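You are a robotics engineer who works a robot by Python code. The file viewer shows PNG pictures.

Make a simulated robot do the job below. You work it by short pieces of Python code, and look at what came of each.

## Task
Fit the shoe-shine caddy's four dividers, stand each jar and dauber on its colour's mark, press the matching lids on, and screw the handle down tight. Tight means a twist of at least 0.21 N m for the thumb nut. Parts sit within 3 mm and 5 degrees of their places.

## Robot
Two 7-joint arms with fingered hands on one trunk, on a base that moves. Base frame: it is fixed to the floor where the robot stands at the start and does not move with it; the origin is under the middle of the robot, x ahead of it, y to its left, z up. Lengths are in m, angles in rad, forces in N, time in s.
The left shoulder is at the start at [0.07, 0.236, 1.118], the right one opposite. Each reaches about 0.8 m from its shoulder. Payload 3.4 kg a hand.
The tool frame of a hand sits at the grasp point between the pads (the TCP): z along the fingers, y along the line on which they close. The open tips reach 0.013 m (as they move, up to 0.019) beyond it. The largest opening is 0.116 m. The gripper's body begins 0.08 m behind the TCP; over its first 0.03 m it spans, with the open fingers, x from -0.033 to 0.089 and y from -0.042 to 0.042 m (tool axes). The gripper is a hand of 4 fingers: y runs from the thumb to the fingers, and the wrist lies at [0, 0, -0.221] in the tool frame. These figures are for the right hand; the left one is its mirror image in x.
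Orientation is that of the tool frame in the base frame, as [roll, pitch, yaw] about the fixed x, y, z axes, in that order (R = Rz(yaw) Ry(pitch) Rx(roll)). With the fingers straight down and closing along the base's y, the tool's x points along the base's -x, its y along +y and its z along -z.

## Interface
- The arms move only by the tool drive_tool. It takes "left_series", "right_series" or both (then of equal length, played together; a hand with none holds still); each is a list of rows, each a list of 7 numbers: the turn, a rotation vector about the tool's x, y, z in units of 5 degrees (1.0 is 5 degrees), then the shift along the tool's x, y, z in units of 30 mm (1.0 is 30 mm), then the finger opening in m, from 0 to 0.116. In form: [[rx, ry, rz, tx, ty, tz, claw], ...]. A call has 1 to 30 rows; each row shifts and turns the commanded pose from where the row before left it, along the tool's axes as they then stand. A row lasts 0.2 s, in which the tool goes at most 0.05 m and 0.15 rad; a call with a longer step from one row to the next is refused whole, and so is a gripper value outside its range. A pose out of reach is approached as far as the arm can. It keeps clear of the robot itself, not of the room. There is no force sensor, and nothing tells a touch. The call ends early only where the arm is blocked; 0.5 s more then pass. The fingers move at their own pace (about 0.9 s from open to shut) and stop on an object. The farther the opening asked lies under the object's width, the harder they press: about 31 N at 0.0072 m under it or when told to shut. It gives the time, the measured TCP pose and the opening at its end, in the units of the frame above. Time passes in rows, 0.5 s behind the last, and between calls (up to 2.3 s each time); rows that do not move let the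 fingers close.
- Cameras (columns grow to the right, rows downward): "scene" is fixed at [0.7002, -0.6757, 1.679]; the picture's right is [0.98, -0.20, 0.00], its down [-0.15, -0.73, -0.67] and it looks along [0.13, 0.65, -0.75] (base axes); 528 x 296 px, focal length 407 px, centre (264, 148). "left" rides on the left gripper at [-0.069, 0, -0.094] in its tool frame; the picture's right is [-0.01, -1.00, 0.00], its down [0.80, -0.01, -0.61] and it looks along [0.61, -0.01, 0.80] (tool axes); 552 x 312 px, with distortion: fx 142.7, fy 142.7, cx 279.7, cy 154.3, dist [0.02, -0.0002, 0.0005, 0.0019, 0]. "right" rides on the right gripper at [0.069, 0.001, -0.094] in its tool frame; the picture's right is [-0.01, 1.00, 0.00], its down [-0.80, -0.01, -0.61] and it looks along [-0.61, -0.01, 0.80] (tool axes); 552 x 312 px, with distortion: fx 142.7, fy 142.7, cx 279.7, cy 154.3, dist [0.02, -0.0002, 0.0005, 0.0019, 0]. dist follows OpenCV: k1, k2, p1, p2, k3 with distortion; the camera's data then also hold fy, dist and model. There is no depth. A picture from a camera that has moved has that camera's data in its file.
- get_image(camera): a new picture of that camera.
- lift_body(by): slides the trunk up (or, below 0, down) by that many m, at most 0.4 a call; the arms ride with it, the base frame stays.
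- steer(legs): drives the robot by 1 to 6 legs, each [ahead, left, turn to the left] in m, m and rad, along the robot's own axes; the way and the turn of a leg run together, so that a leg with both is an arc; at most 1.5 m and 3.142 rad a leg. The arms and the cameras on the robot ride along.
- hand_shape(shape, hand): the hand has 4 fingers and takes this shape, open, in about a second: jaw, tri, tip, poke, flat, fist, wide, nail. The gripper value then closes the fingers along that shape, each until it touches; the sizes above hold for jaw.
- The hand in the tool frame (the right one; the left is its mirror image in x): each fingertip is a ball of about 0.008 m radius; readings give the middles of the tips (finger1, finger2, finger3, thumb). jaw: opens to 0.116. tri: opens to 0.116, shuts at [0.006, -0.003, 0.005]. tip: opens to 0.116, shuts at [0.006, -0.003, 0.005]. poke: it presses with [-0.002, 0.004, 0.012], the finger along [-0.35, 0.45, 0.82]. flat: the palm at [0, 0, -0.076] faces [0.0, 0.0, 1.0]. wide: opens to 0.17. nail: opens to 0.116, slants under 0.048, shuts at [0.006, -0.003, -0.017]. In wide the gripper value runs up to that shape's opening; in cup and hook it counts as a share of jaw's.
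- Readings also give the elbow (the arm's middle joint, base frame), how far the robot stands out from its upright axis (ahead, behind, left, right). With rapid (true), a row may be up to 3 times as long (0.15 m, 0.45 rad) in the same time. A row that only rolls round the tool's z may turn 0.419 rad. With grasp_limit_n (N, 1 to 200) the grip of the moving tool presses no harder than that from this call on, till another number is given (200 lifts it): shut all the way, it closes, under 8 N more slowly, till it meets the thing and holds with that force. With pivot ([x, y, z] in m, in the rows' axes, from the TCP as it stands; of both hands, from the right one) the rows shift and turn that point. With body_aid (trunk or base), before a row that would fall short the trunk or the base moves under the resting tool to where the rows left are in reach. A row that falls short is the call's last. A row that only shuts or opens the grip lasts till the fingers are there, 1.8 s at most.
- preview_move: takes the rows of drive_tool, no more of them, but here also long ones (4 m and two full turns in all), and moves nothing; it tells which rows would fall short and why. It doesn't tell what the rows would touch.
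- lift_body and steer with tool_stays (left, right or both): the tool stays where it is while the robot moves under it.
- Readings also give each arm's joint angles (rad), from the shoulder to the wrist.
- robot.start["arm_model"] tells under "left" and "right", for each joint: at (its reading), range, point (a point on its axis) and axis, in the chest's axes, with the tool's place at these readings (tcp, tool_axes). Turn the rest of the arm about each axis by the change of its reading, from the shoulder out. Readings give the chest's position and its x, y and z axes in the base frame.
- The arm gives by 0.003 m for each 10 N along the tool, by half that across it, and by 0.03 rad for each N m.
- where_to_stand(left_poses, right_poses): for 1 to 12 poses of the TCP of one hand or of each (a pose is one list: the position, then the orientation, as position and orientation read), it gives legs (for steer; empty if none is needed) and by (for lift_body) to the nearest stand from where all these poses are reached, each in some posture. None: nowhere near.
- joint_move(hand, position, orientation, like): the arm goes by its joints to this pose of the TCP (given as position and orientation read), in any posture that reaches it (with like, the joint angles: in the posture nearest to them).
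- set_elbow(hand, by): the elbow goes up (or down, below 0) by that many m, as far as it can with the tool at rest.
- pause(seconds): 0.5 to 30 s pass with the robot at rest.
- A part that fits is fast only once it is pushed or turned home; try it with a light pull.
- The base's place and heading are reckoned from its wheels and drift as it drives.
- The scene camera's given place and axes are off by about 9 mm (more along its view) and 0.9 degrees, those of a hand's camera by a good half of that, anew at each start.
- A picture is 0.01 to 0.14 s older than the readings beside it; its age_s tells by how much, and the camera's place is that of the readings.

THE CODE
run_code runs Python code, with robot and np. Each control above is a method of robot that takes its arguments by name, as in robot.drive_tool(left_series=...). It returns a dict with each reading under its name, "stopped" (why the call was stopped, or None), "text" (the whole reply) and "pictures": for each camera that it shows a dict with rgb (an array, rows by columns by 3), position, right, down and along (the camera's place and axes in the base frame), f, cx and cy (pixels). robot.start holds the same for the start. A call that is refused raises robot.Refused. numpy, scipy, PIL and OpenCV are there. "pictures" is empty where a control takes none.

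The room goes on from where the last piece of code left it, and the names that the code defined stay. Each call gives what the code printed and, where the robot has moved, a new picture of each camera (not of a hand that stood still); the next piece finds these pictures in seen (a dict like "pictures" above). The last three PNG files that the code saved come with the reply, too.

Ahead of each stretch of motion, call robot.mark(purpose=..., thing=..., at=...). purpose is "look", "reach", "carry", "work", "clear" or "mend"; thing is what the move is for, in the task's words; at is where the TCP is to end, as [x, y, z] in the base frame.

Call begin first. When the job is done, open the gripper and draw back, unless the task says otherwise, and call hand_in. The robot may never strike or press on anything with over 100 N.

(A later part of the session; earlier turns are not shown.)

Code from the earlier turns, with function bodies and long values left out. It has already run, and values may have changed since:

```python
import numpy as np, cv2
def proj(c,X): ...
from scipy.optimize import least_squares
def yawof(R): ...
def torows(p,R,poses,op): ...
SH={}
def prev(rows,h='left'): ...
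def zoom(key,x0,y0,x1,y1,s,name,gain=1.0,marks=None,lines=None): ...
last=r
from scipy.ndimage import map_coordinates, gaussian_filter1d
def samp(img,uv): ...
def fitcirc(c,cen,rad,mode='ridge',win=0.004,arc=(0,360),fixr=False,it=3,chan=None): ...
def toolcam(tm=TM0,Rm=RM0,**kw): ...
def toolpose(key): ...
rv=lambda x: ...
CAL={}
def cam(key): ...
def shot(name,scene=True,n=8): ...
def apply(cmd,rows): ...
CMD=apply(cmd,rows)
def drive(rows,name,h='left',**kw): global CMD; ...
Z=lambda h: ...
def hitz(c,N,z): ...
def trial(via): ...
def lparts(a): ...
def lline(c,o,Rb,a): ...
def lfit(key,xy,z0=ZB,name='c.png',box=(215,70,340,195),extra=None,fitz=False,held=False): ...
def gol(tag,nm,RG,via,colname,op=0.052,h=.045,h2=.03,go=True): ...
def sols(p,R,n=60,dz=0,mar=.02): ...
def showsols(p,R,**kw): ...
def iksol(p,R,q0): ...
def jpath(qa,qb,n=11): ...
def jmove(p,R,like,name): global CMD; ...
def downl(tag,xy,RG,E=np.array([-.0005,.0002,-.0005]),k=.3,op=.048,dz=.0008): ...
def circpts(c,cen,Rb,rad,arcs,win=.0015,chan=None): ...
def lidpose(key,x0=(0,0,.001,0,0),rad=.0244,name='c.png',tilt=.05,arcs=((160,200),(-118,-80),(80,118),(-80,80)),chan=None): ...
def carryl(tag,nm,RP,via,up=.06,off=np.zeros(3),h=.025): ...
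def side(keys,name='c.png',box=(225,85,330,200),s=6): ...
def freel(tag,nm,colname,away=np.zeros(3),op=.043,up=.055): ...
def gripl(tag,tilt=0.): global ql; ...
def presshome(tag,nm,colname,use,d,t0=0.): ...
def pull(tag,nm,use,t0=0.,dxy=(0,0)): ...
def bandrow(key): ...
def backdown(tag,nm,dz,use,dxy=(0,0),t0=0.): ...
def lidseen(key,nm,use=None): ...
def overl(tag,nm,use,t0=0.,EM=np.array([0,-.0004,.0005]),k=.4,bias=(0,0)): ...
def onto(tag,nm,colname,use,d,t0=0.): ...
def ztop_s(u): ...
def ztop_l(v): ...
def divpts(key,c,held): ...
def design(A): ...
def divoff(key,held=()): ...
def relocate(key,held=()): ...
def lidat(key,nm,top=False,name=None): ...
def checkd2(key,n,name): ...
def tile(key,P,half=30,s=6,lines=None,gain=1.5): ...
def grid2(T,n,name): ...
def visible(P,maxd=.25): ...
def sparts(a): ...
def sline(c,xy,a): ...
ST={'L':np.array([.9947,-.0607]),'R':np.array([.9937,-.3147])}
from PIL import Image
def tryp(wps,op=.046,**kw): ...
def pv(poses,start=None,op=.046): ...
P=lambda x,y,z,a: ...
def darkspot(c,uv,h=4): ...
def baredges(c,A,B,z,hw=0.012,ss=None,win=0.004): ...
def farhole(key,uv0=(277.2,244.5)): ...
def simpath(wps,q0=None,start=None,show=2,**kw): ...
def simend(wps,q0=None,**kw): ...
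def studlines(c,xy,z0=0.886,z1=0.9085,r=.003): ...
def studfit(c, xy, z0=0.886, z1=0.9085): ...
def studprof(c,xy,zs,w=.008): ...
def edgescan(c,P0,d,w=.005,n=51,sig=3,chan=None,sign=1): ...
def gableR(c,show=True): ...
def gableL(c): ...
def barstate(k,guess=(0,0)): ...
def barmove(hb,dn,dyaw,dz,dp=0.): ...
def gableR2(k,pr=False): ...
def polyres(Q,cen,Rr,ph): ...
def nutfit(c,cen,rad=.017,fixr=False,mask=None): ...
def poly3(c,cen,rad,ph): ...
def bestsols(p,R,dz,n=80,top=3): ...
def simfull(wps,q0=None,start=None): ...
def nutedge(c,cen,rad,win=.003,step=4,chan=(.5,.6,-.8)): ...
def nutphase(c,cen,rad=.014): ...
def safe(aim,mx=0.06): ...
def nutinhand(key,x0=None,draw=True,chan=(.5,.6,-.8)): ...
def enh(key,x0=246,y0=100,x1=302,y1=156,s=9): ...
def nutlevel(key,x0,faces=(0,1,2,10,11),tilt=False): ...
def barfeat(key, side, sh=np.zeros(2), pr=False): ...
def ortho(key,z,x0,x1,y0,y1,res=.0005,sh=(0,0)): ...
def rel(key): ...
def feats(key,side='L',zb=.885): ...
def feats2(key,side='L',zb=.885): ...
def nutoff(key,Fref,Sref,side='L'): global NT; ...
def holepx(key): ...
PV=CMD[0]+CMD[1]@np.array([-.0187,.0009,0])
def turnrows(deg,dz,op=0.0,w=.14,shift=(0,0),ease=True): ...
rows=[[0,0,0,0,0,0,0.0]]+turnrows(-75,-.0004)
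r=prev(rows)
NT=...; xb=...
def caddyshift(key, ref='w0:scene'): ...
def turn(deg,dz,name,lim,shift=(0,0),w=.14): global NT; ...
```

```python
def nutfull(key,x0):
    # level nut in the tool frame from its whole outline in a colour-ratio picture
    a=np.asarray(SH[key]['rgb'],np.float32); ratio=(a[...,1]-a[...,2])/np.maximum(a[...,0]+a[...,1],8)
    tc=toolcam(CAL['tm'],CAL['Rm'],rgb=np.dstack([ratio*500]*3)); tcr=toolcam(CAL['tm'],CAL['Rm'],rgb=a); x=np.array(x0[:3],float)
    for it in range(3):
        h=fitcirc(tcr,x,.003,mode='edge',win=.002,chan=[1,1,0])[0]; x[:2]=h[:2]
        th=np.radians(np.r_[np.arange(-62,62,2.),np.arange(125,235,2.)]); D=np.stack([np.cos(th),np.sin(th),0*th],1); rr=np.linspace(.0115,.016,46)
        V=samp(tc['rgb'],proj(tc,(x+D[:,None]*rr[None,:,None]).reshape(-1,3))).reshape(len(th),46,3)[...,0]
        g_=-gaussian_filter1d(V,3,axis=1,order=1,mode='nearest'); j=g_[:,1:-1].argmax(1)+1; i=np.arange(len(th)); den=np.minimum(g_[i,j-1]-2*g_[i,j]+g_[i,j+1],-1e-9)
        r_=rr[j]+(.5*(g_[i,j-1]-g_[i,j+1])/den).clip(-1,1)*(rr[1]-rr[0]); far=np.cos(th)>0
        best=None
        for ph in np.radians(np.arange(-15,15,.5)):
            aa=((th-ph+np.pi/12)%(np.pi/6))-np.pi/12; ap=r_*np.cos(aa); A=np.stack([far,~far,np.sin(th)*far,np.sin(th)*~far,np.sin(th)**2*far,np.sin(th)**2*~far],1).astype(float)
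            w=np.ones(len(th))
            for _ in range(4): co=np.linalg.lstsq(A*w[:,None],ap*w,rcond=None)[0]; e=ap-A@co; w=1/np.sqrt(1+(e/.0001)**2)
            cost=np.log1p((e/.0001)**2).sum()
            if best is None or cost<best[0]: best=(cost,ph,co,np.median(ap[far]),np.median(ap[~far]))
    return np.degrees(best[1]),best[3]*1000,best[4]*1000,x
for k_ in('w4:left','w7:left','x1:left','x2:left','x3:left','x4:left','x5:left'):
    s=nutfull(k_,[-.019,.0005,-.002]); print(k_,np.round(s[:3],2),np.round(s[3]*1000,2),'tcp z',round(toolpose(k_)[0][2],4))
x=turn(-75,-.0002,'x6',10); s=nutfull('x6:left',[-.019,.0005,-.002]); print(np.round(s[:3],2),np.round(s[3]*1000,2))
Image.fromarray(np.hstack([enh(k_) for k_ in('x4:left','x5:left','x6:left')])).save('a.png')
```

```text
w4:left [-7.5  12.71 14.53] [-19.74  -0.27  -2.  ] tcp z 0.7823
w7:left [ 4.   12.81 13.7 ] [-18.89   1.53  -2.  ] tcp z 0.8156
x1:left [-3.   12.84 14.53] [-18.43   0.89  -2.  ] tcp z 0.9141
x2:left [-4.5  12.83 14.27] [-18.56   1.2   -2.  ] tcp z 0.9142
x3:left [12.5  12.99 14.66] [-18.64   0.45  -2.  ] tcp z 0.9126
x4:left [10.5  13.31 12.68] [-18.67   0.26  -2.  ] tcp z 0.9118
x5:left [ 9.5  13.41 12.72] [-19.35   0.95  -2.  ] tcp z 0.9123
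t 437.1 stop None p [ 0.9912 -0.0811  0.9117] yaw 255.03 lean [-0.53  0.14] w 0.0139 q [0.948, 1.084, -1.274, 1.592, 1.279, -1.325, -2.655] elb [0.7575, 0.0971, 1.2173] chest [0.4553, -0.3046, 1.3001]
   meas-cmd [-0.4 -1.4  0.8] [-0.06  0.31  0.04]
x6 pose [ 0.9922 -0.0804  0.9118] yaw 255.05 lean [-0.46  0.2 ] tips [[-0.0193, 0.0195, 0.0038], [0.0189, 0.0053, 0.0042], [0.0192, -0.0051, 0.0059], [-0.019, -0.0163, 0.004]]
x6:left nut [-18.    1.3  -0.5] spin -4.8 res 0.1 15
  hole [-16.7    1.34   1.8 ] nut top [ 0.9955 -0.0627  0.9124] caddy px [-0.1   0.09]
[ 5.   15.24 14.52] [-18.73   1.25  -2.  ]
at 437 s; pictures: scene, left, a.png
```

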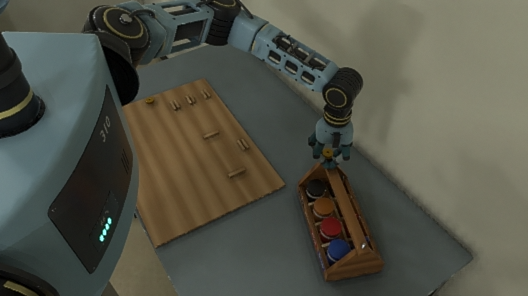

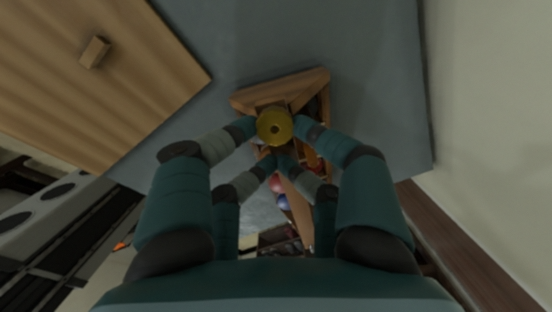

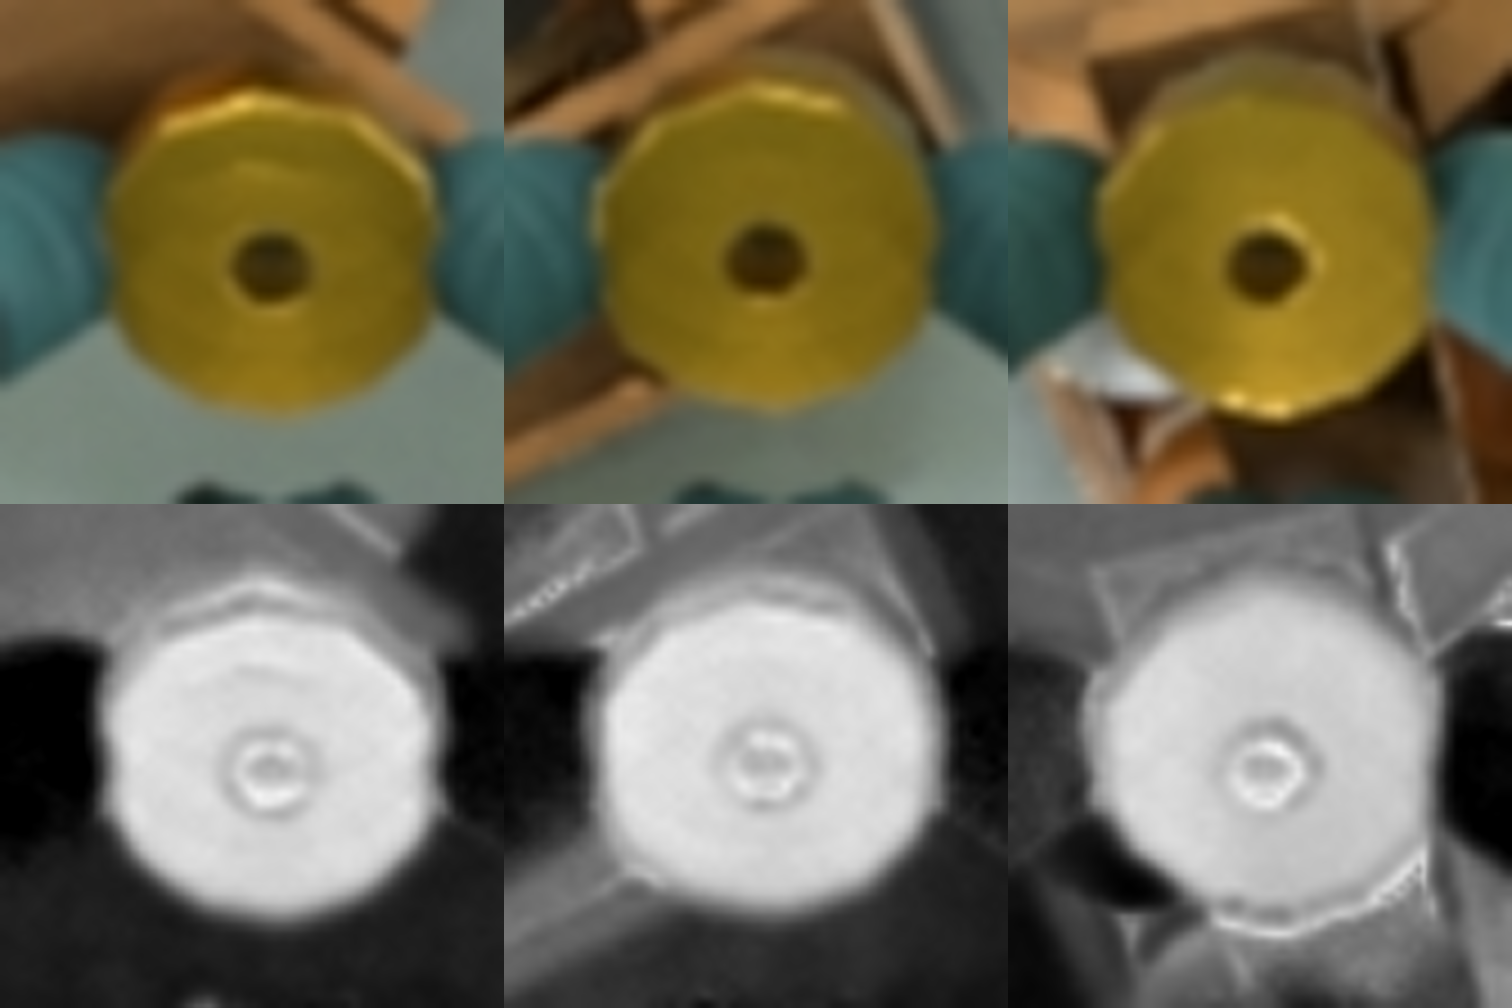

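```python
print(last['time'],last['left_position'],last['left_joint angles'],last['left_gripper_width'],last['left_shape'],CMD[0],yawof(CMD[1]),PV)
# nut height from the hole's ray and the stud's axis, with the caddy located by the dividers
for k_ in('x1:left','x2:left','x3:left','x4:left','x5:left','x6:left'):
    p,R=toolpose(k_); tc=toolcam(CAL['tm'],CAL['Rm'],rgb=SH[k_]['rgb']); h=fitcirc(tc,[-.0187,.0007,-.002],.003,mode='edge',win=.002,chan=[1,1,0])
    try: dd=rel(k_)
    except Exception as e: dd=np.zeros(2)
    o=p+R@CAL['tm']; dv=R@(h[0]-CAL['tm']); S=ST['L']+np.nan_to_num(dd); s=((S-o[:2])@dv[:2])/(dv[:2]@dv[:2]); Xp=o+s*dv
    print(k_,'hole r',round(h[1]*1000,2),'top z',round(Xp[2],4),'miss',np.round((Xp[:2]-S)*1000,1))
T=[zoom(k_,312,138,344,170,14,'b.png',1.5) for k_ in('x1:scene','x3:scene','x4:scene','x5:scene','x6:scene','w0:scene')]; grid2(T,3,'b.png')
```

```text
437.1 [0.9912, -0.0811, 0.9117] [0.948, 1.084, -1.274, 1.592, 1.279, -1.325, -2.655] 0.0139 tri [ 0.9916 -0.0797  0.9109] 254.99931884391145 [ 0.9955 -0.0614  0.9127]
x1:left by dividers [-2.  -0.2] [6, 3]
x1:left hole r 3.11 top z 0.9179 miss [-0.  0.]
x2:left by dividers [-1.6 -0.2] [13, 4]
x2:left hole r 3.09 top z 0.9171 miss [ 0.  -0.1]
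x3:left by dividers [0.  0.1] [0, 4]
x3:left hole r 3.07 top z 0.9132 miss [0.8 0.3]
x4:left by dividers [0.  0.6] [0, 1]
x4:left hole r 3.03 top z 0.9153 miss [ 0.7 -1.1]
relocate failed too many indices for array: array is 1-dimensional, but 2 were indexed
x5:left hole r 3.05 top z 0.9152 miss [0.2 0.3]
relocate failed too many indices for array: array is 1-dimensional, but 2 were indexed
x6:left hole r 3.04 top z 0.9154 miss [ 1.4 -0.5]
at 437 s; pictures: b.png
```

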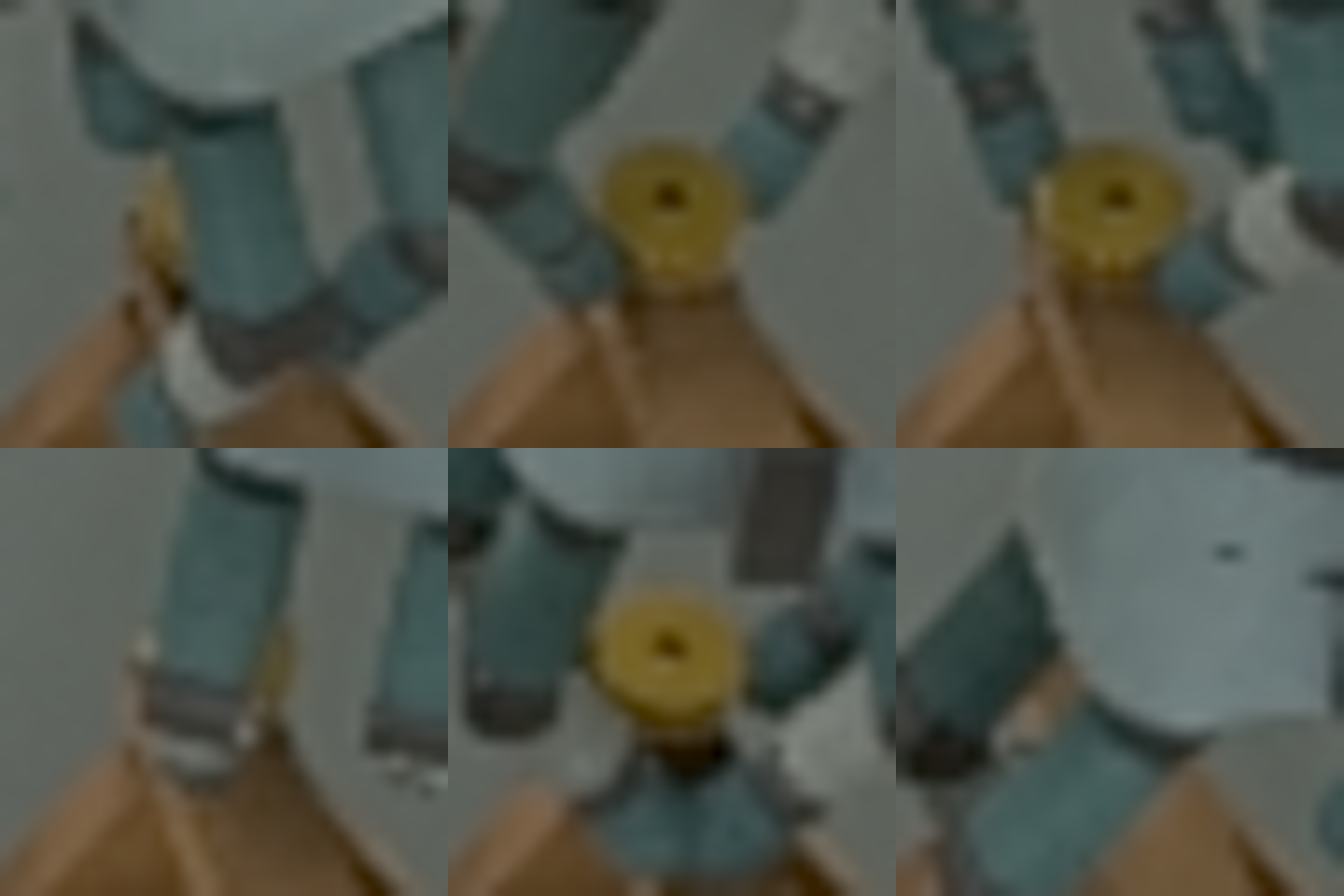

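```python
def scenenut(key,uv0):
    a=np.asarray(SH[key]['rgb'],float); u,v=int(uv0[0]),int(uv0[1]); sub=(a[...,0]+a[...,1])[v-2:v+3,u-2:u+3]; yy,xx=np.mgrid[v-2:v+3,u-2:u+3]+.5
    f=lambda x:(x[0]-x[1]*np.exp(-(xx-x[2])**2/2/x[4]**2-(yy-x[3])**2/2/x[5]**2)-sub).ravel()
    o=least_squares(f,[np.median(sub),60,uv0[0],uv0[1],.9,.8]).x
    col=a[v-7:v-1,u-1:u+2].mean(1); yb=(col[:,1]-col[:,2])/(col[:,0]+col[:,1]); t=(yb-yb[0])/(yb[-1]-yb[0])
    return np.round(o[2:4],2),round(v-7+float((1-t).sum()),2)
for k_ in('x3:scene','x4:scene','x6:scene'): print(k_,scenenut(k_,(327.8,152.0)))
cs=cam('x6:scene'); print(proj(cs,[[*ST['L'],.9155],[*ST['L'],.9145]]))
for k_ in('w2:scene','w3:scene','w7:scene'): 
    pass
zoom('w7:scene',312,138,344,170,20,'b.png',1.5,marks=proj(cs,[[*ST['L'],.9085],[*ST['L'],.8975]]))
```

```text
x3:scene (array([327.83, 152.01]), 148.28)
x4:scene (array([327.83, 152.02]), 148.37)
x6:scene (array([327.93, 152.11]), 148.3)
[[327.723  152.1547]
 [327.6751 152.4211]]
Traceback (most recent call last):
  File "code234", line 11, in <module>
    zoom('w7:scene',312,138,344,170,20,'b.png',1.5,marks=proj(cs,[[*ST['L'],.9085],[*ST['L'],.8975]]))
    ~~~~^^^^^^^^^^^^^^^^^^^^^^^^^^^^^^^^^^^^^^^^^^^^^^^^^^^^^^^^^^^^^^^^^^^^^^^^^^^^^^^^^^^^^^^^^^^^^^
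  File "code9", line 7, in zoom
    img=SH[key]['rgb'] if isinstance(key,str) else key
        ~~^^^^^
KeyError: 'w7:scene'
at 437 s; pictures: none, as the robot has not moved
```

```python
rows=torows(*CMD,[(CMD[0]+Z(.0015),CMD[1]),(CMD[0]+Z(.003),CMD[1])],0.0); drive(rows,'x7'); shot('x7')
print(holepx('x6:left'),holepx('x7:left'),scenenut('x6:scene',(327.8,152.0)),scenenut('x7:scene',(327.8,151.6)),caddyshift('x7:scene'))
Image.fromarray(np.hstack([enh(k_)[:504] for k_ in('x6:left','x7:left')])).save('a.png')
grid2([zoom(k_,312,138,344,170,16,'b.png',1.5) for k_ in('x6:scene','x7:scene')],2,'b.png')
```

```text
t 438.1 stop None p [ 0.9913 -0.0798  0.9133] yaw 255.03 lean [-0.52 -0.04] w 0.0139 q [0.948, 1.087, -1.271, 1.597, 1.283, -1.326, -2.655] elb [0.7568, 0.0994, 1.2215] chest [0.4568, -0.3043, 1.3003]
   meas-cmd [-0.3 -0.1 -0.6] [-0.24  0.3   0.03]
x7 pose [ 0.9919 -0.079   0.9137] yaw 255.06 lean [-0.52 -0.02] tips [[-0.0191, 0.0194, 0.0039], [0.0189, 0.0053, 0.0042], [0.0192, -0.0051, 0.0059], [-0.0191, -0.0184, 0.0039]]
[-16.7    1.34   1.8 ] [-17.29   1.06   1.8 ] (array([327.93, 152.11]), 148.3) (array([328.08, 152.11]), 147.98) [-0.07  0.08]
at 438 s; pictures: scene, a.png, b.png
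```

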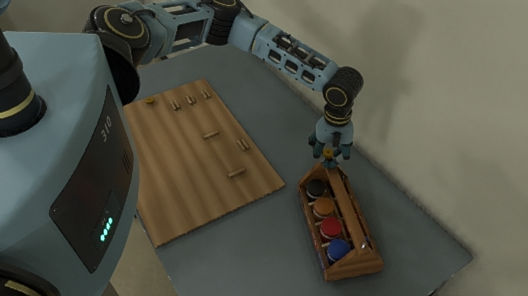

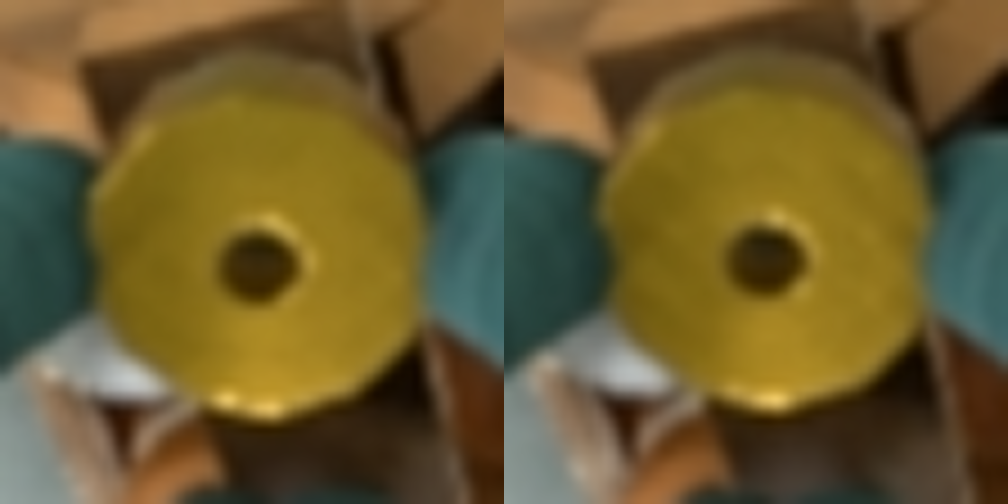

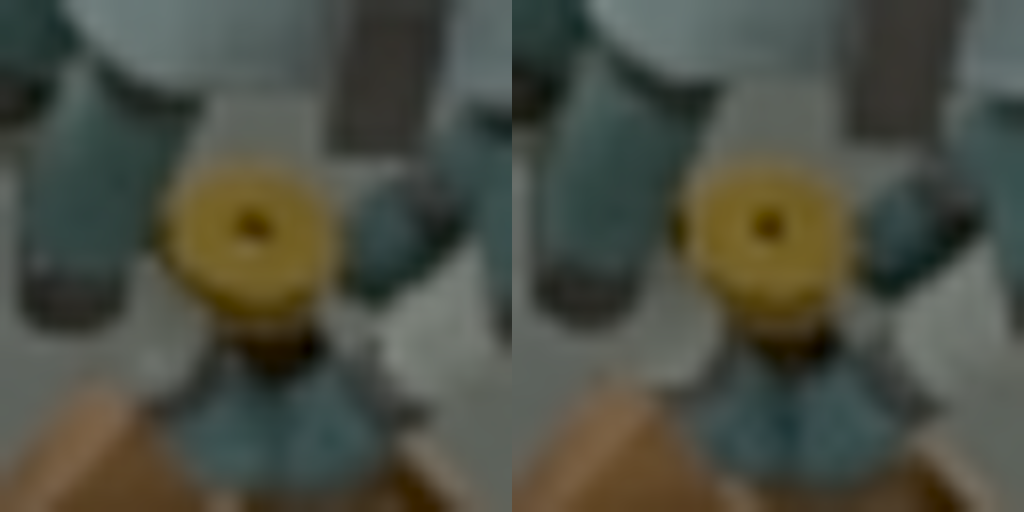

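```python
def rewind(to,zcmd,name,shift=(0,0),op=.041):
    # open, then swing back round the stud to the given unwrapped yaw
    global YAW
    rows=[[0,0,0,0,0,0,op]]+turnrows(to-YAW,zcmd-CMD[0][2],op=op,w=.28,shift=np.array(shift,float))
    r=robot.preview_move(left_series=rows); assert 'every row' in r['text'],r['text']
    robot.mark(purpose='reach',thing='thumb nut',at=[float(a) for a in apply(CMD,rows)[0]])
    drive(rows,name,rapid=True); YAW=to; shot(name); x=nutlevel(name+':left',[-.0187,.0007,-.001]); p,R=toolpose(name+':left')
    print('  hole',holepx(name+':left'),'nut top',np.round(p+R@x[:3],4),'caddy px',caddyshift(name+':scene')); return x
YAW=255.; NT=np.array([-.0187,.0007,-.001])
x=rewind(548,.9128,'y1')
Image.fromarray(np.hstack([enh(k_)[:504] for k_ in('x1:left','y1:left')])).save('a.png')
k_='y1:left'; print(rel(k_))
```

```text
t 443.6 stop None p [ 0.9763 -0.0644  0.9147] yaw 188.00 lean [-0.1   0.31] w 0.0411 q [0.698, 1.117, -0.979, 1.67, 1.197, -1.395, 2.435] elb [0.7359, 0.1118, 1.2007] chest [0.4555, -0.3046, 1.2999]
   meas-cmd [-0.8  0.5  1.9] [ 0.03  0.2  -0.  ]
y1 pose [ 0.9774 -0.0637  0.9155] yaw 188.05 lean [-0.16  0.29] tips [[-0.0189, 0.0298, 0.0049], [0.0185, 0.0274, 0.0053], [0.0194, -0.0278, 0.006], [-0.0195, -0.0286, 0.0044]]
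y1:left nut [-18.3   0.6   1.3] spin 1.7 res 0.06 34
  hole [-18.11   0.67   1.8 ] nut top [ 0.9954 -0.0605  0.9141] caddy px [-0.08  0.04]
y1:left by dividers [-1.  -0.5] [24, 4]
[0.001  0.0005]
at 444 s; pictures: scene, left, a.png
```

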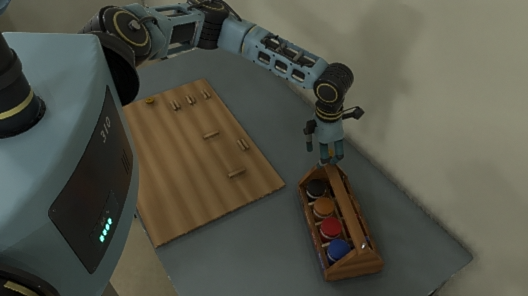

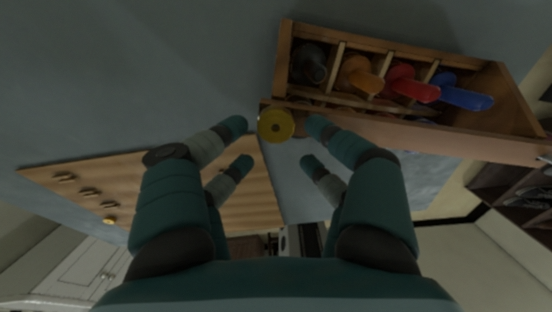

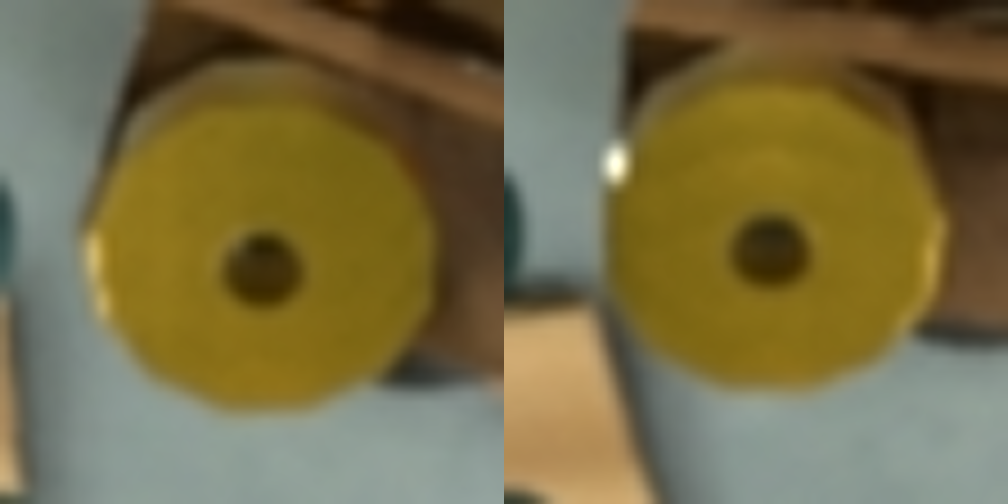

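```python
def turn(deg,dz,name,lim,shift=(0,0),w=.14,pre=()):
    global NT,YAW
    rows=list(pre)+turnrows(deg,dz,shift=np.array(shift,float),w=w); r=robot.preview_move(left_series=rows)
    assert 'every row' in r['text'],r['text']
    robot.mark(purpose='work',thing='thumb nut',at=[float(a) for a in apply(CMD,rows)[0]])
    drive(rows,name,grasp_limit_n=lim); YAW+=deg; shot(name); p,R=toolpose(name+':left')
    try: x=nutlevel(name+':left',NT)
    except Exception as e: x=np.r_[NT,0]
    s=nutfull(name+':left',[-.019,.0005,-.002])
    print('  spin2',s[0],'hole',holepx(name+':left'),'nut top',np.round(p+R@x[:3],4),'caddy px',caddyshift(name+':scene')); return x
HOLD=[0,0,0,0,0,0,0.0]
robot.mark(purpose='work',thing='thumb nut',at=[0.977,-0.064,0.914])
drive(torows(*CMD,[(CMD[0]+Z(-.001),CMD[1])],.03)+[HOLD]*4,'y2',grasp_limit_n=6); shot('y2',scene=False); nutlevel('y2:left',NT)
x=turn(-50,-.0002,'y3',6,pre=[HOLD])
Image.fromarray(np.hstack([enh(k_)[:504] for k_ in('y1:left','y2:left','y3:left')])).save('a.png')
```

```text
t 446.2 stop None p [ 0.9771 -0.0643  0.9135] yaw 187.88 lean [-0.21  0.29] w 0.0143 q [0.696, 1.114, -0.979, 1.669, 1.196, -1.395, 2.435] elb [0.7348, 0.1107, 1.2007] chest [0.4557, -0.3045, 1.2999]
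   meas-cmd [-0.   0.6  1.7] [ 0.01  0.31 -0.12]
y2 pose [ 0.9781 -0.0646  0.914 ] yaw 187.97 lean [-0.18  0.24] tips [[-0.0188, 0.0205, 0.0056], [0.0195, 0.0062, 0.0044], [0.0194, -0.0067, 0.0042], [-0.0191, -0.019, 0.0051]]
y2:left nut [-18.2   0.8   0.5] spin 4.5 res 0.06 35
t 448.6 stop None p [ 0.9807 -0.0499  0.9135] yaw 138.08 lean [0.14 0.07] w 0.0137 q [0.737, 1.157, -1.038, 1.651, 1.234, -1.346, 1.531] elb [0.7369, 0.1173, 1.2136] chest [0.4557, -0.303, 1.301]
   meas-cmd [-0.3 -0.4  1.9] [-0.03  0.14  0.08]
y3 pose [ 0.9812 -0.0495  0.9141] yaw 138.07 lean [0.17 0.05] tips [[-0.0188, 0.0205, 0.0056], [0.0195, 0.0062, 0.0044], [0.0194, -0.0067, 0.0042], [-0.0191, -0.019, 0.0051]]
y3:left nut [-18.1   0.9   1.4] spin 1.7 res 0.16 28
  spin2 -2.5 hole [-17.88   0.78   1.8 ] nut top [ 0.9953 -0.0609  0.9128] caddy px [-0.08  0.07]
at 449 s; pictures: scene, left, a.png
```

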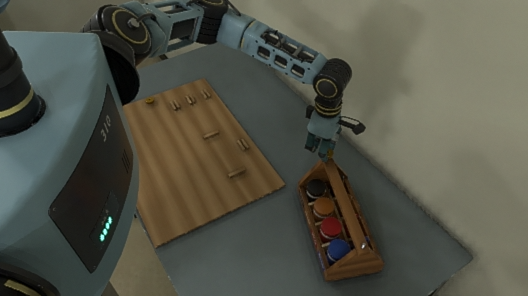

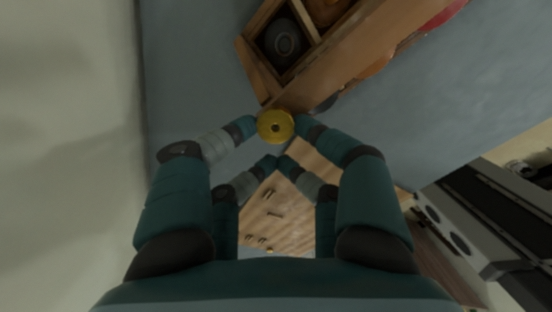

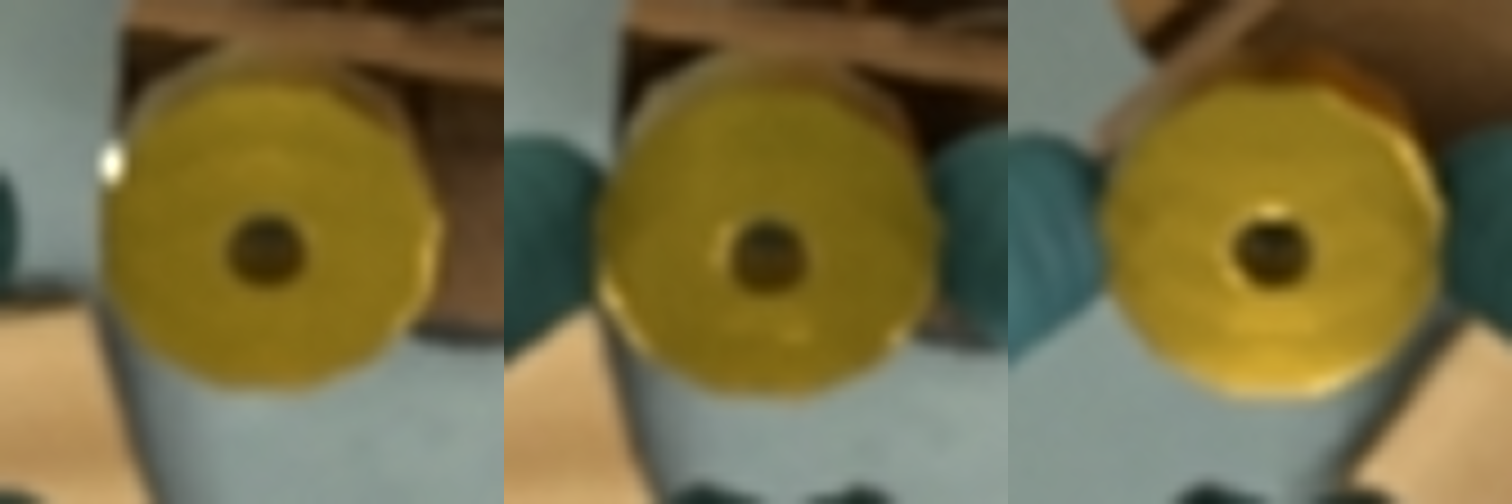

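```python
x=turn(-75,-.0004,'y4',6)
Image.fromarray(np.hstack([enh(k_)[:504] for k_ in('y2:left','y3:left','y4:left')])).save('a.png')
for k_ in('x3:scene','x4:scene','y4:scene'): print(k_,scenenut(k_,(327.8,152.3)))
```

```text
t 451.2 stop None p [ 1.0031 -0.0444  0.9131] yaw 63.14 lean [ 0.05 -0.22] w 0.0137 q [0.805, 1.103, -1.073, 1.525, 1.257, -1.351, 0.15] elb [0.7434, 0.1058, 1.2091] chest [0.4558, -0.305, 1.3009]
   meas-cmd [-0.1 -0.1  1.9] [0.02 0.12 0.14]
y4 pose [ 1.004  -0.0439  0.9133] yaw 63.13 lean [ 0.01 -0.18] tips [[-0.0189, 0.0193, 0.0048], [0.0195, 0.0062, 0.0044], [0.0194, -0.0067, 0.0042], [-0.0191, -0.019, 0.0051]]
y4:left nut [-19.4   0.5  -1. ] spin -1.2 res 0.06 35
  spin2 0.5 hole [-17.93   0.44   1.8 ] nut top [ 0.9956 -0.0614  0.9143] caddy px [-0.07  0.07]
x3:scene (array([327.83, 152.01]), 148.28)
x4:scene (array([327.83, 152.02]), 148.37)
y4:scene (array([328.01, 152.1 ]), 148.31)
at 451 s; pictures: scene, left, a.png
```

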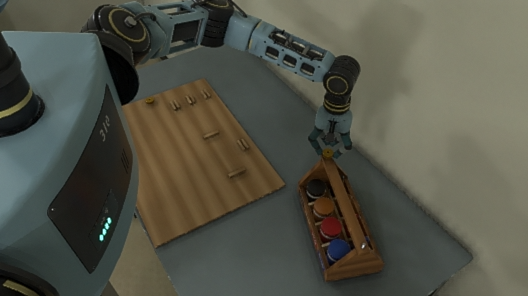

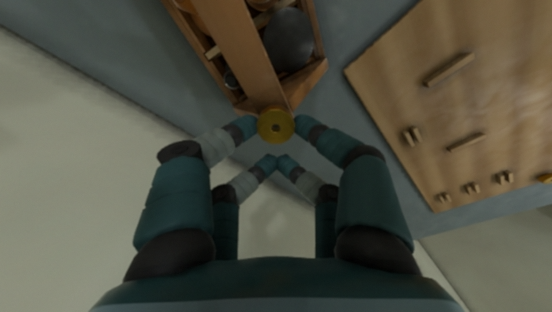

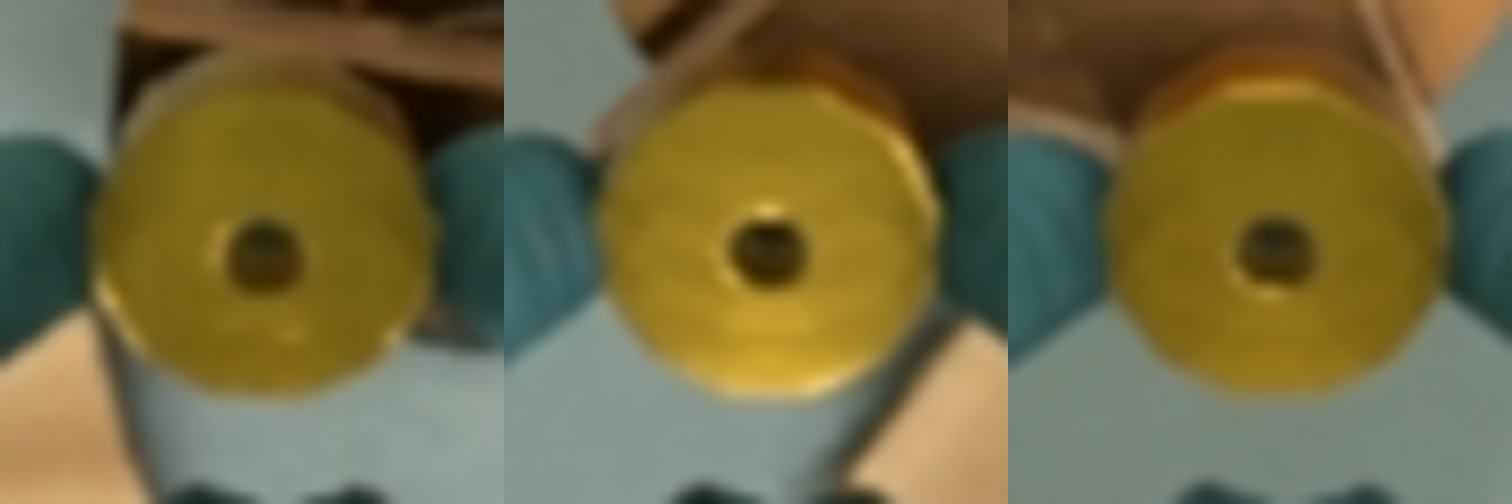

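```python
x=turn(-105,-.0006,'y5',6)
Image.fromarray(np.hstack([enh(k_)[:504] for k_ in('y3:left','y4:left','y5:left')])).save('a.png')
```

```text
t 454.8 stop None p [ 1.009  -0.0736  0.9138] yaw 318.17 lean [-0.58 -0.14] w 0.0147 q [0.937, 1.04, -1.223, 1.497, 1.281, -1.344, -1.62] elb [0.763, 0.0923, 1.2127] chest [0.456, -0.3045, 1.3007]
   meas-cmd [-1.  -0.4  3.2] [-0.03  0.31  0.18]
y5 pose [ 1.0096 -0.0733  0.9142] yaw 318.17 lean [-0.57 -0.14] tips [[-0.0193, 0.0188, 0.004], [0.0195, 0.0062, 0.0044], [0.0194, -0.0067, 0.0042], [-0.0194, -0.0187, 0.0037]]
y5:left nut [-19.5   0.2  -1.9] spin 1.2 res 0.1 24
  spin2 -2.5 hole [-17.51   0.28   1.8 ] nut top [ 0.995  -0.0605  0.9161] caddy px [-0.08  0.09]
at 455 s; pictures: scene, left, a.png
```

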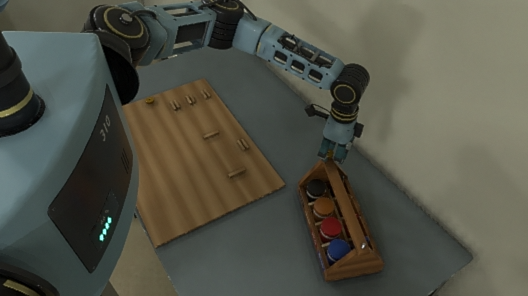

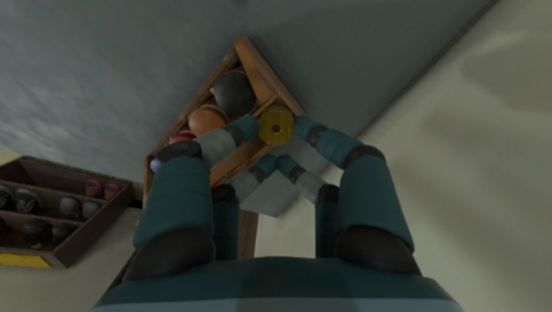

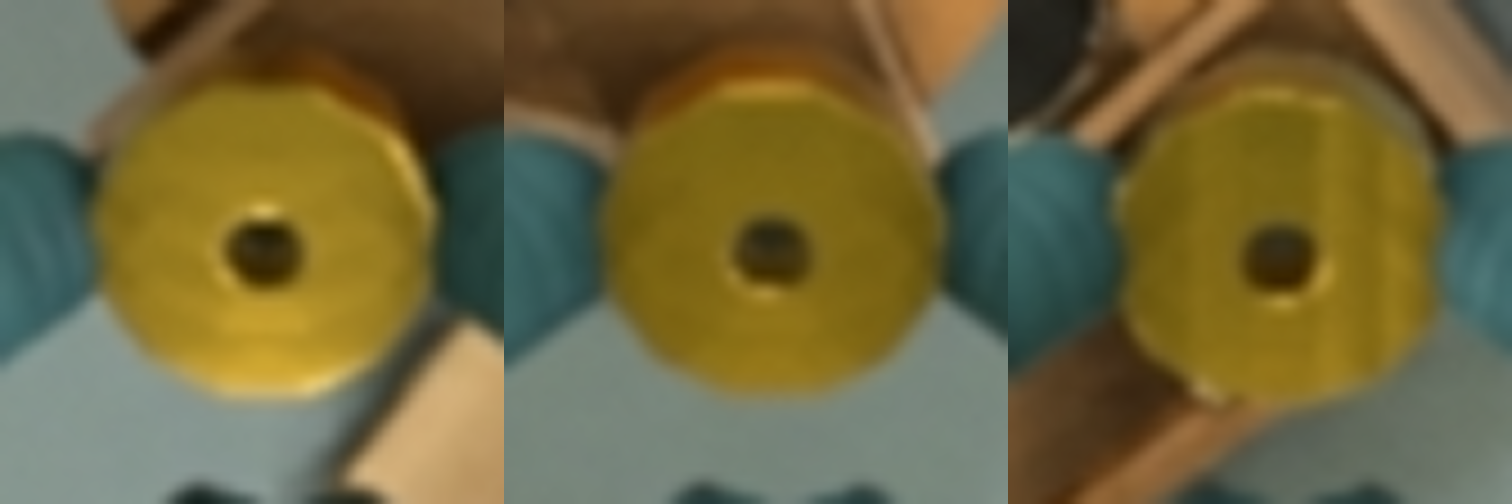

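```python
x=turn(-12,.0008,'y6',6,w=.07)
Image.fromarray(np.hstack([enh(k_)[:504] for k_ in('y4:left','y5:left','y6:left')])).save('a.png')
```

```text
t 456.2 stop None p [ 1.0071 -0.0765  0.9138] yaw 306.31 lean [-0.37 -0.13] w 0.0142 q [0.937, 1.047, -1.23, 1.515, 1.281, -1.34, -1.815] elb [0.7627, 0.0934, 1.2126] chest [0.4562, -0.3048, 1.3007]
   meas-cmd [-0.1 -0.5  2.4] [-0.09  0.08  0.31]
y6 pose [ 1.0072 -0.0754  0.9138] yaw 306.29 lean [-0.36 -0.13] tips [[-0.019, 0.0189, 0.0046], [0.0195, 0.0062, 0.0044], [0.0194, -0.0067, 0.0042], [-0.0188, -0.0179, 0.0038]]
y6:left nut [-20.6   0.5  -4.8] spin 8.9 res 0.09 18
  spin2 14.0 hole [-17.08   0.55   1.8 ] nut top [ 0.9946 -0.0591  0.9186] caddy px [-0.08  0.04]
at 456 s; pictures: scene, left, a.png
```

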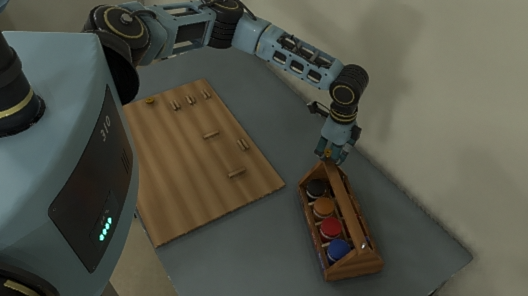

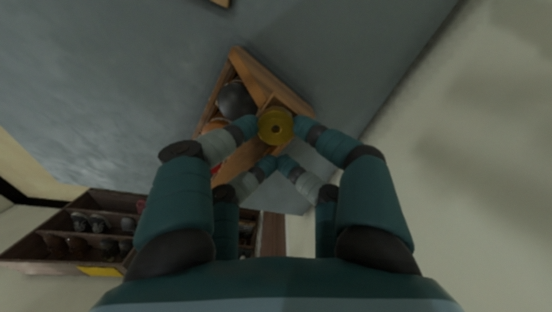

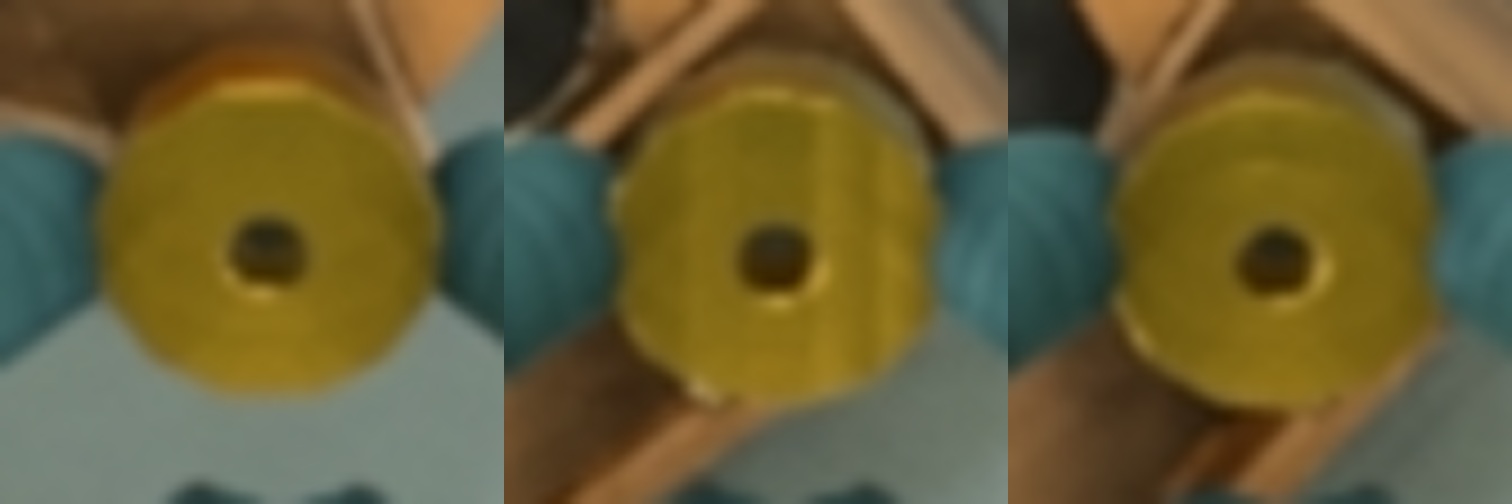

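```python
def rect(key,zt=-.001,res=.00008,half=.0185,gain=2.0,spin=None):
    tc=toolcam(CAL['tm'],CAL['Rm'],rgb=SH[key]['rgb']); h=fitcirc(tc,[-.0187,.0007,zt],.003,mode='edge',win=.002,chan=[1,1,0])[0]
    s=np.arange(-half,half,res); Yt,Xt=np.meshgrid(-s,s)
    uv=proj(tc,np.c_[h[0]+Xt.ravel(),h[1]+Yt.ravel(),np.full(Xt.size,zt)]).astype(np.float32).reshape(*Xt.shape,2)-.5
    a=cv2.remap(np.asarray(tc['rgb'],np.float32),uv[...,0],uv[...,1],cv2.INTER_LANCZOS4); a=a+1.0*(a-cv2.GaussianBlur(a,(0,0),10))
    a=np.clip(a*gain,0,255).astype(np.uint8).copy(); c0=half/res
    for d_ in range(0,360,30):
        t=np.radians(d_+15+(spin or 0)); u=np.array([-np.sin(t),np.cos(t)]); cv2.line(a,tuple(np.int32(c0+u*.0155/res)),tuple(np.int32(c0+u*.018/res)),(0,255,255),1,cv2.LINE_AA)
    cv2.putText(a,key[:-5],(4,16),0,.55,(255,255,255),1); return a
def spinfit(key,zt=-.001):
    tc=toolcam(CAL['tm'],CAL['Rm'],rgb=SH[key]['rgb']); h=fitcirc(tc,[-.0187,.0007,zt],.003,mode='edge',win=.002,chan=[1,1,0])[0]
    th=np.radians(np.r_[np.arange(-64,64.1,1.),np.arange(128,232.1,1.)]); D=np.stack([np.cos(th),np.sin(th),0*th],1); rr=np.arange(.0115,.0162,.00005)
    V=samp(tc['rgb'],proj(tc,(h+D[:,None]*rr[None,:,None]).reshape(-1,3))).reshape(len(th),len(rr),3)
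    # distance in colour from the nut's own colour just inside, normalised per ray
    ref=V[:,:12].mean(1,keepdims=True); dist=np.linalg.norm(V-ref,axis=2); g_=gaussian_filter1d(dist,4,axis=1,order=1,mode='nearest')
    out=[]
    for i in range(len(th)):
        gi=g_[i]; pk=[j for j in range(16,len(rr)-2) if gi[j]>=gi[j-1] and gi[j]>gi[j+1] and gi[j]>.45*gi[16:].max()]
        out.append(rr[pk[0]] if pk else np.nan)
    r_=np.array(out); res=[]
    for m in(np.cos(th)>0,np.cos(th)<0):
        m=m&np.isfinite(r_); t=th[m]; t0=(t-t.mean()); best=[]
        for ph in np.radians(np.arange(-15,15,.5)):
            ap=r_[m]*np.cos(((t-ph+np.pi/12)%(np.pi/6))-np.pi/12); A=np.stack([t0**k_ for k_ in range(5)],1); w=np.ones(len(t))
            for _ in range(4): co=np.linalg.lstsq(A*w[:,None],ap*w,rcond=None)[0]; e=ap-A@co; w=1/np.sqrt(1+(e/.0001)**2)
            best.append(np.log1p((e/.0001)**2).mean())
        best=np.array(best); res.append((float(np.arange(-15,15,.5)[best.argmin()]),round(float(best.max()-best.min()),2)))
    return res
K=['x4:left','y1:left','y2:left','y3:left','y4:left','y5:left','y6:left']
for k_ in K: print(k_,spinfit(k_))
grid2([rect(k_) for k_ in K[1:]],3,'a.png')
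```

```text
x4:left [(10.5, 0.79), (10.0, 0.61)]
y1:left [(5.0, 0.65), (2.5, 0.67)]
y2:left [(0.5, 0.26), (12.5, 0.19)]
y3:left [(2.5, 0.39), (-0.5, 0.93)]
y4:left [(1.0, 0.81), (-3.0, 0.81)]
y5:left [(0.5, 0.39), (10.5, 0.72)]
y6:left [(4.5, 0.84), (6.5, 0.6)]
at 456 s; pictures: a.png
```

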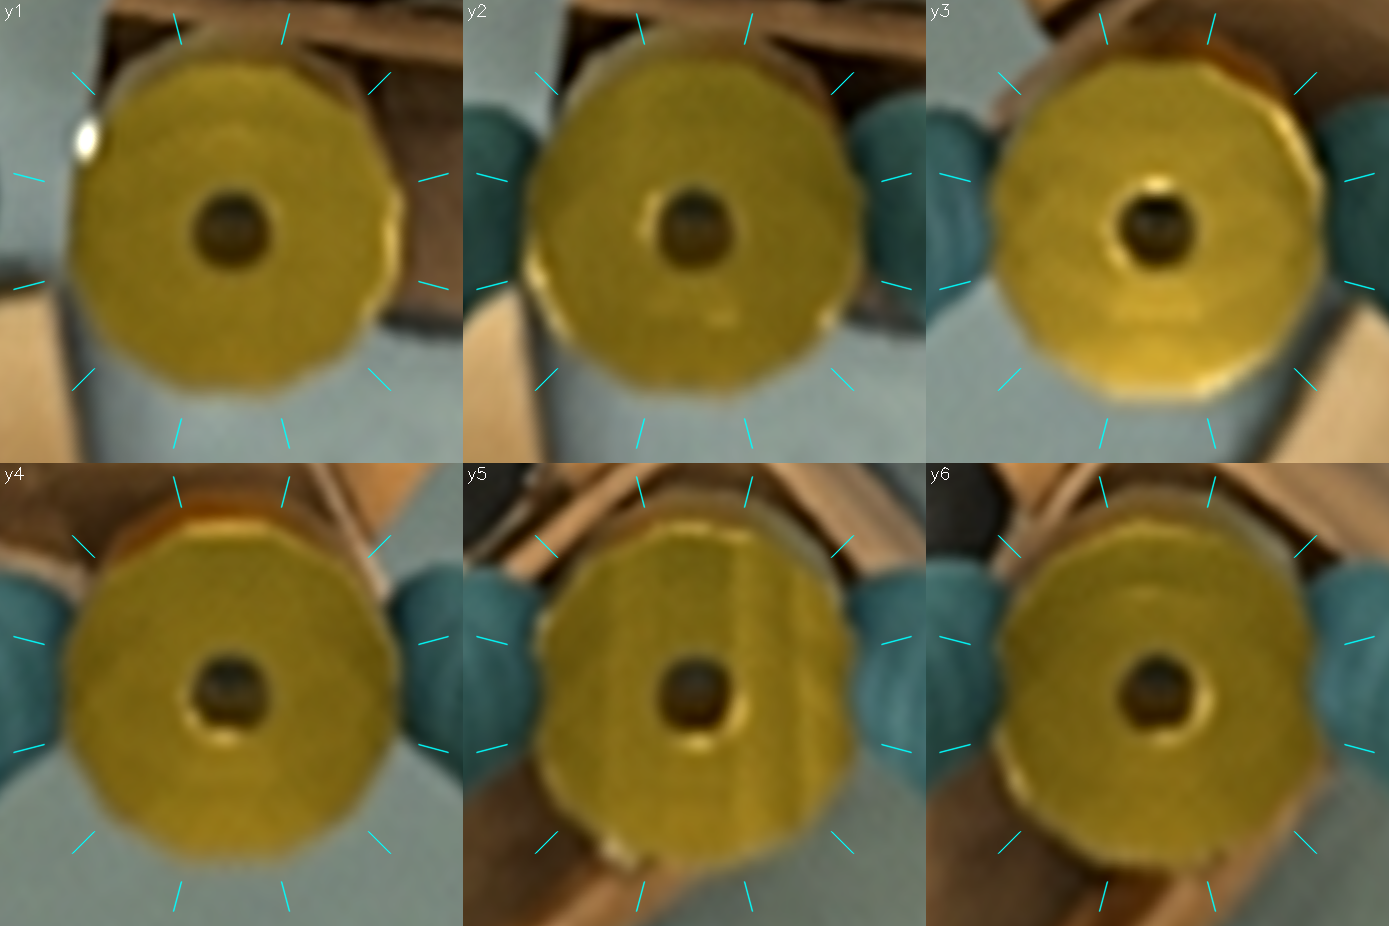

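```python
def tight(deg,name,lim,pre=(),dz=0.,w=.05):
    global YAW
    rows=list(pre)+turnrows(deg,dz,w=w); r=robot.preview_move(left_series=rows); assert 'every row' in r['text'],r['text']
    robot.mark(purpose='work',thing='thumb nut',at=[float(a) for a in apply(CMD,rows)[0]])
    drive(rows,name,grasp_limit_n=lim); YAW+=deg; shot(name); p,R=toolpose(name+':left')
    print('  lag deg',round((yawof(R)-yawof(CMD[1])+180)%360-180,2),'spin',spinfit(name+':left'),'caddy px',caddyshift(name+':scene'))
tight(-12,'y7',20,pre=[HOLD]*3)
grid2([rect(k_) for k_ in('y5:left','y6:left','y7:left')],3,'a.png')
```

```text
t 458.3 stop None p [ 1.0041 -0.0772  0.9134] yaw 294.11 lean [-0.53 -0.3 ] w 0.015 q [0.939, 1.051, -1.237, 1.527, 1.283, -1.337, -2.018] elb [0.7632, 0.0943, 1.2178] chest [0.4559, -0.3047, 1.3007]
   meas-cmd [0.2 0.9 2. ] [-0.32  0.23  0.11]
y7 pose [ 1.0037 -0.0774  0.9133] yaw 294.16 lean [-0.55 -0.32] tips [[-0.0194, 0.0177, 0.0049], [0.0188, 0.0052, 0.004], [0.0187, -0.0051, 0.0029], [-0.0188, -0.0168, 0.004]]
  lag deg 0.16 spin [(2.5, 0.3), (8.0, 0.6)] caddy px [-0.08  0.09]
at 458 s; pictures: scene, left, a.png
```

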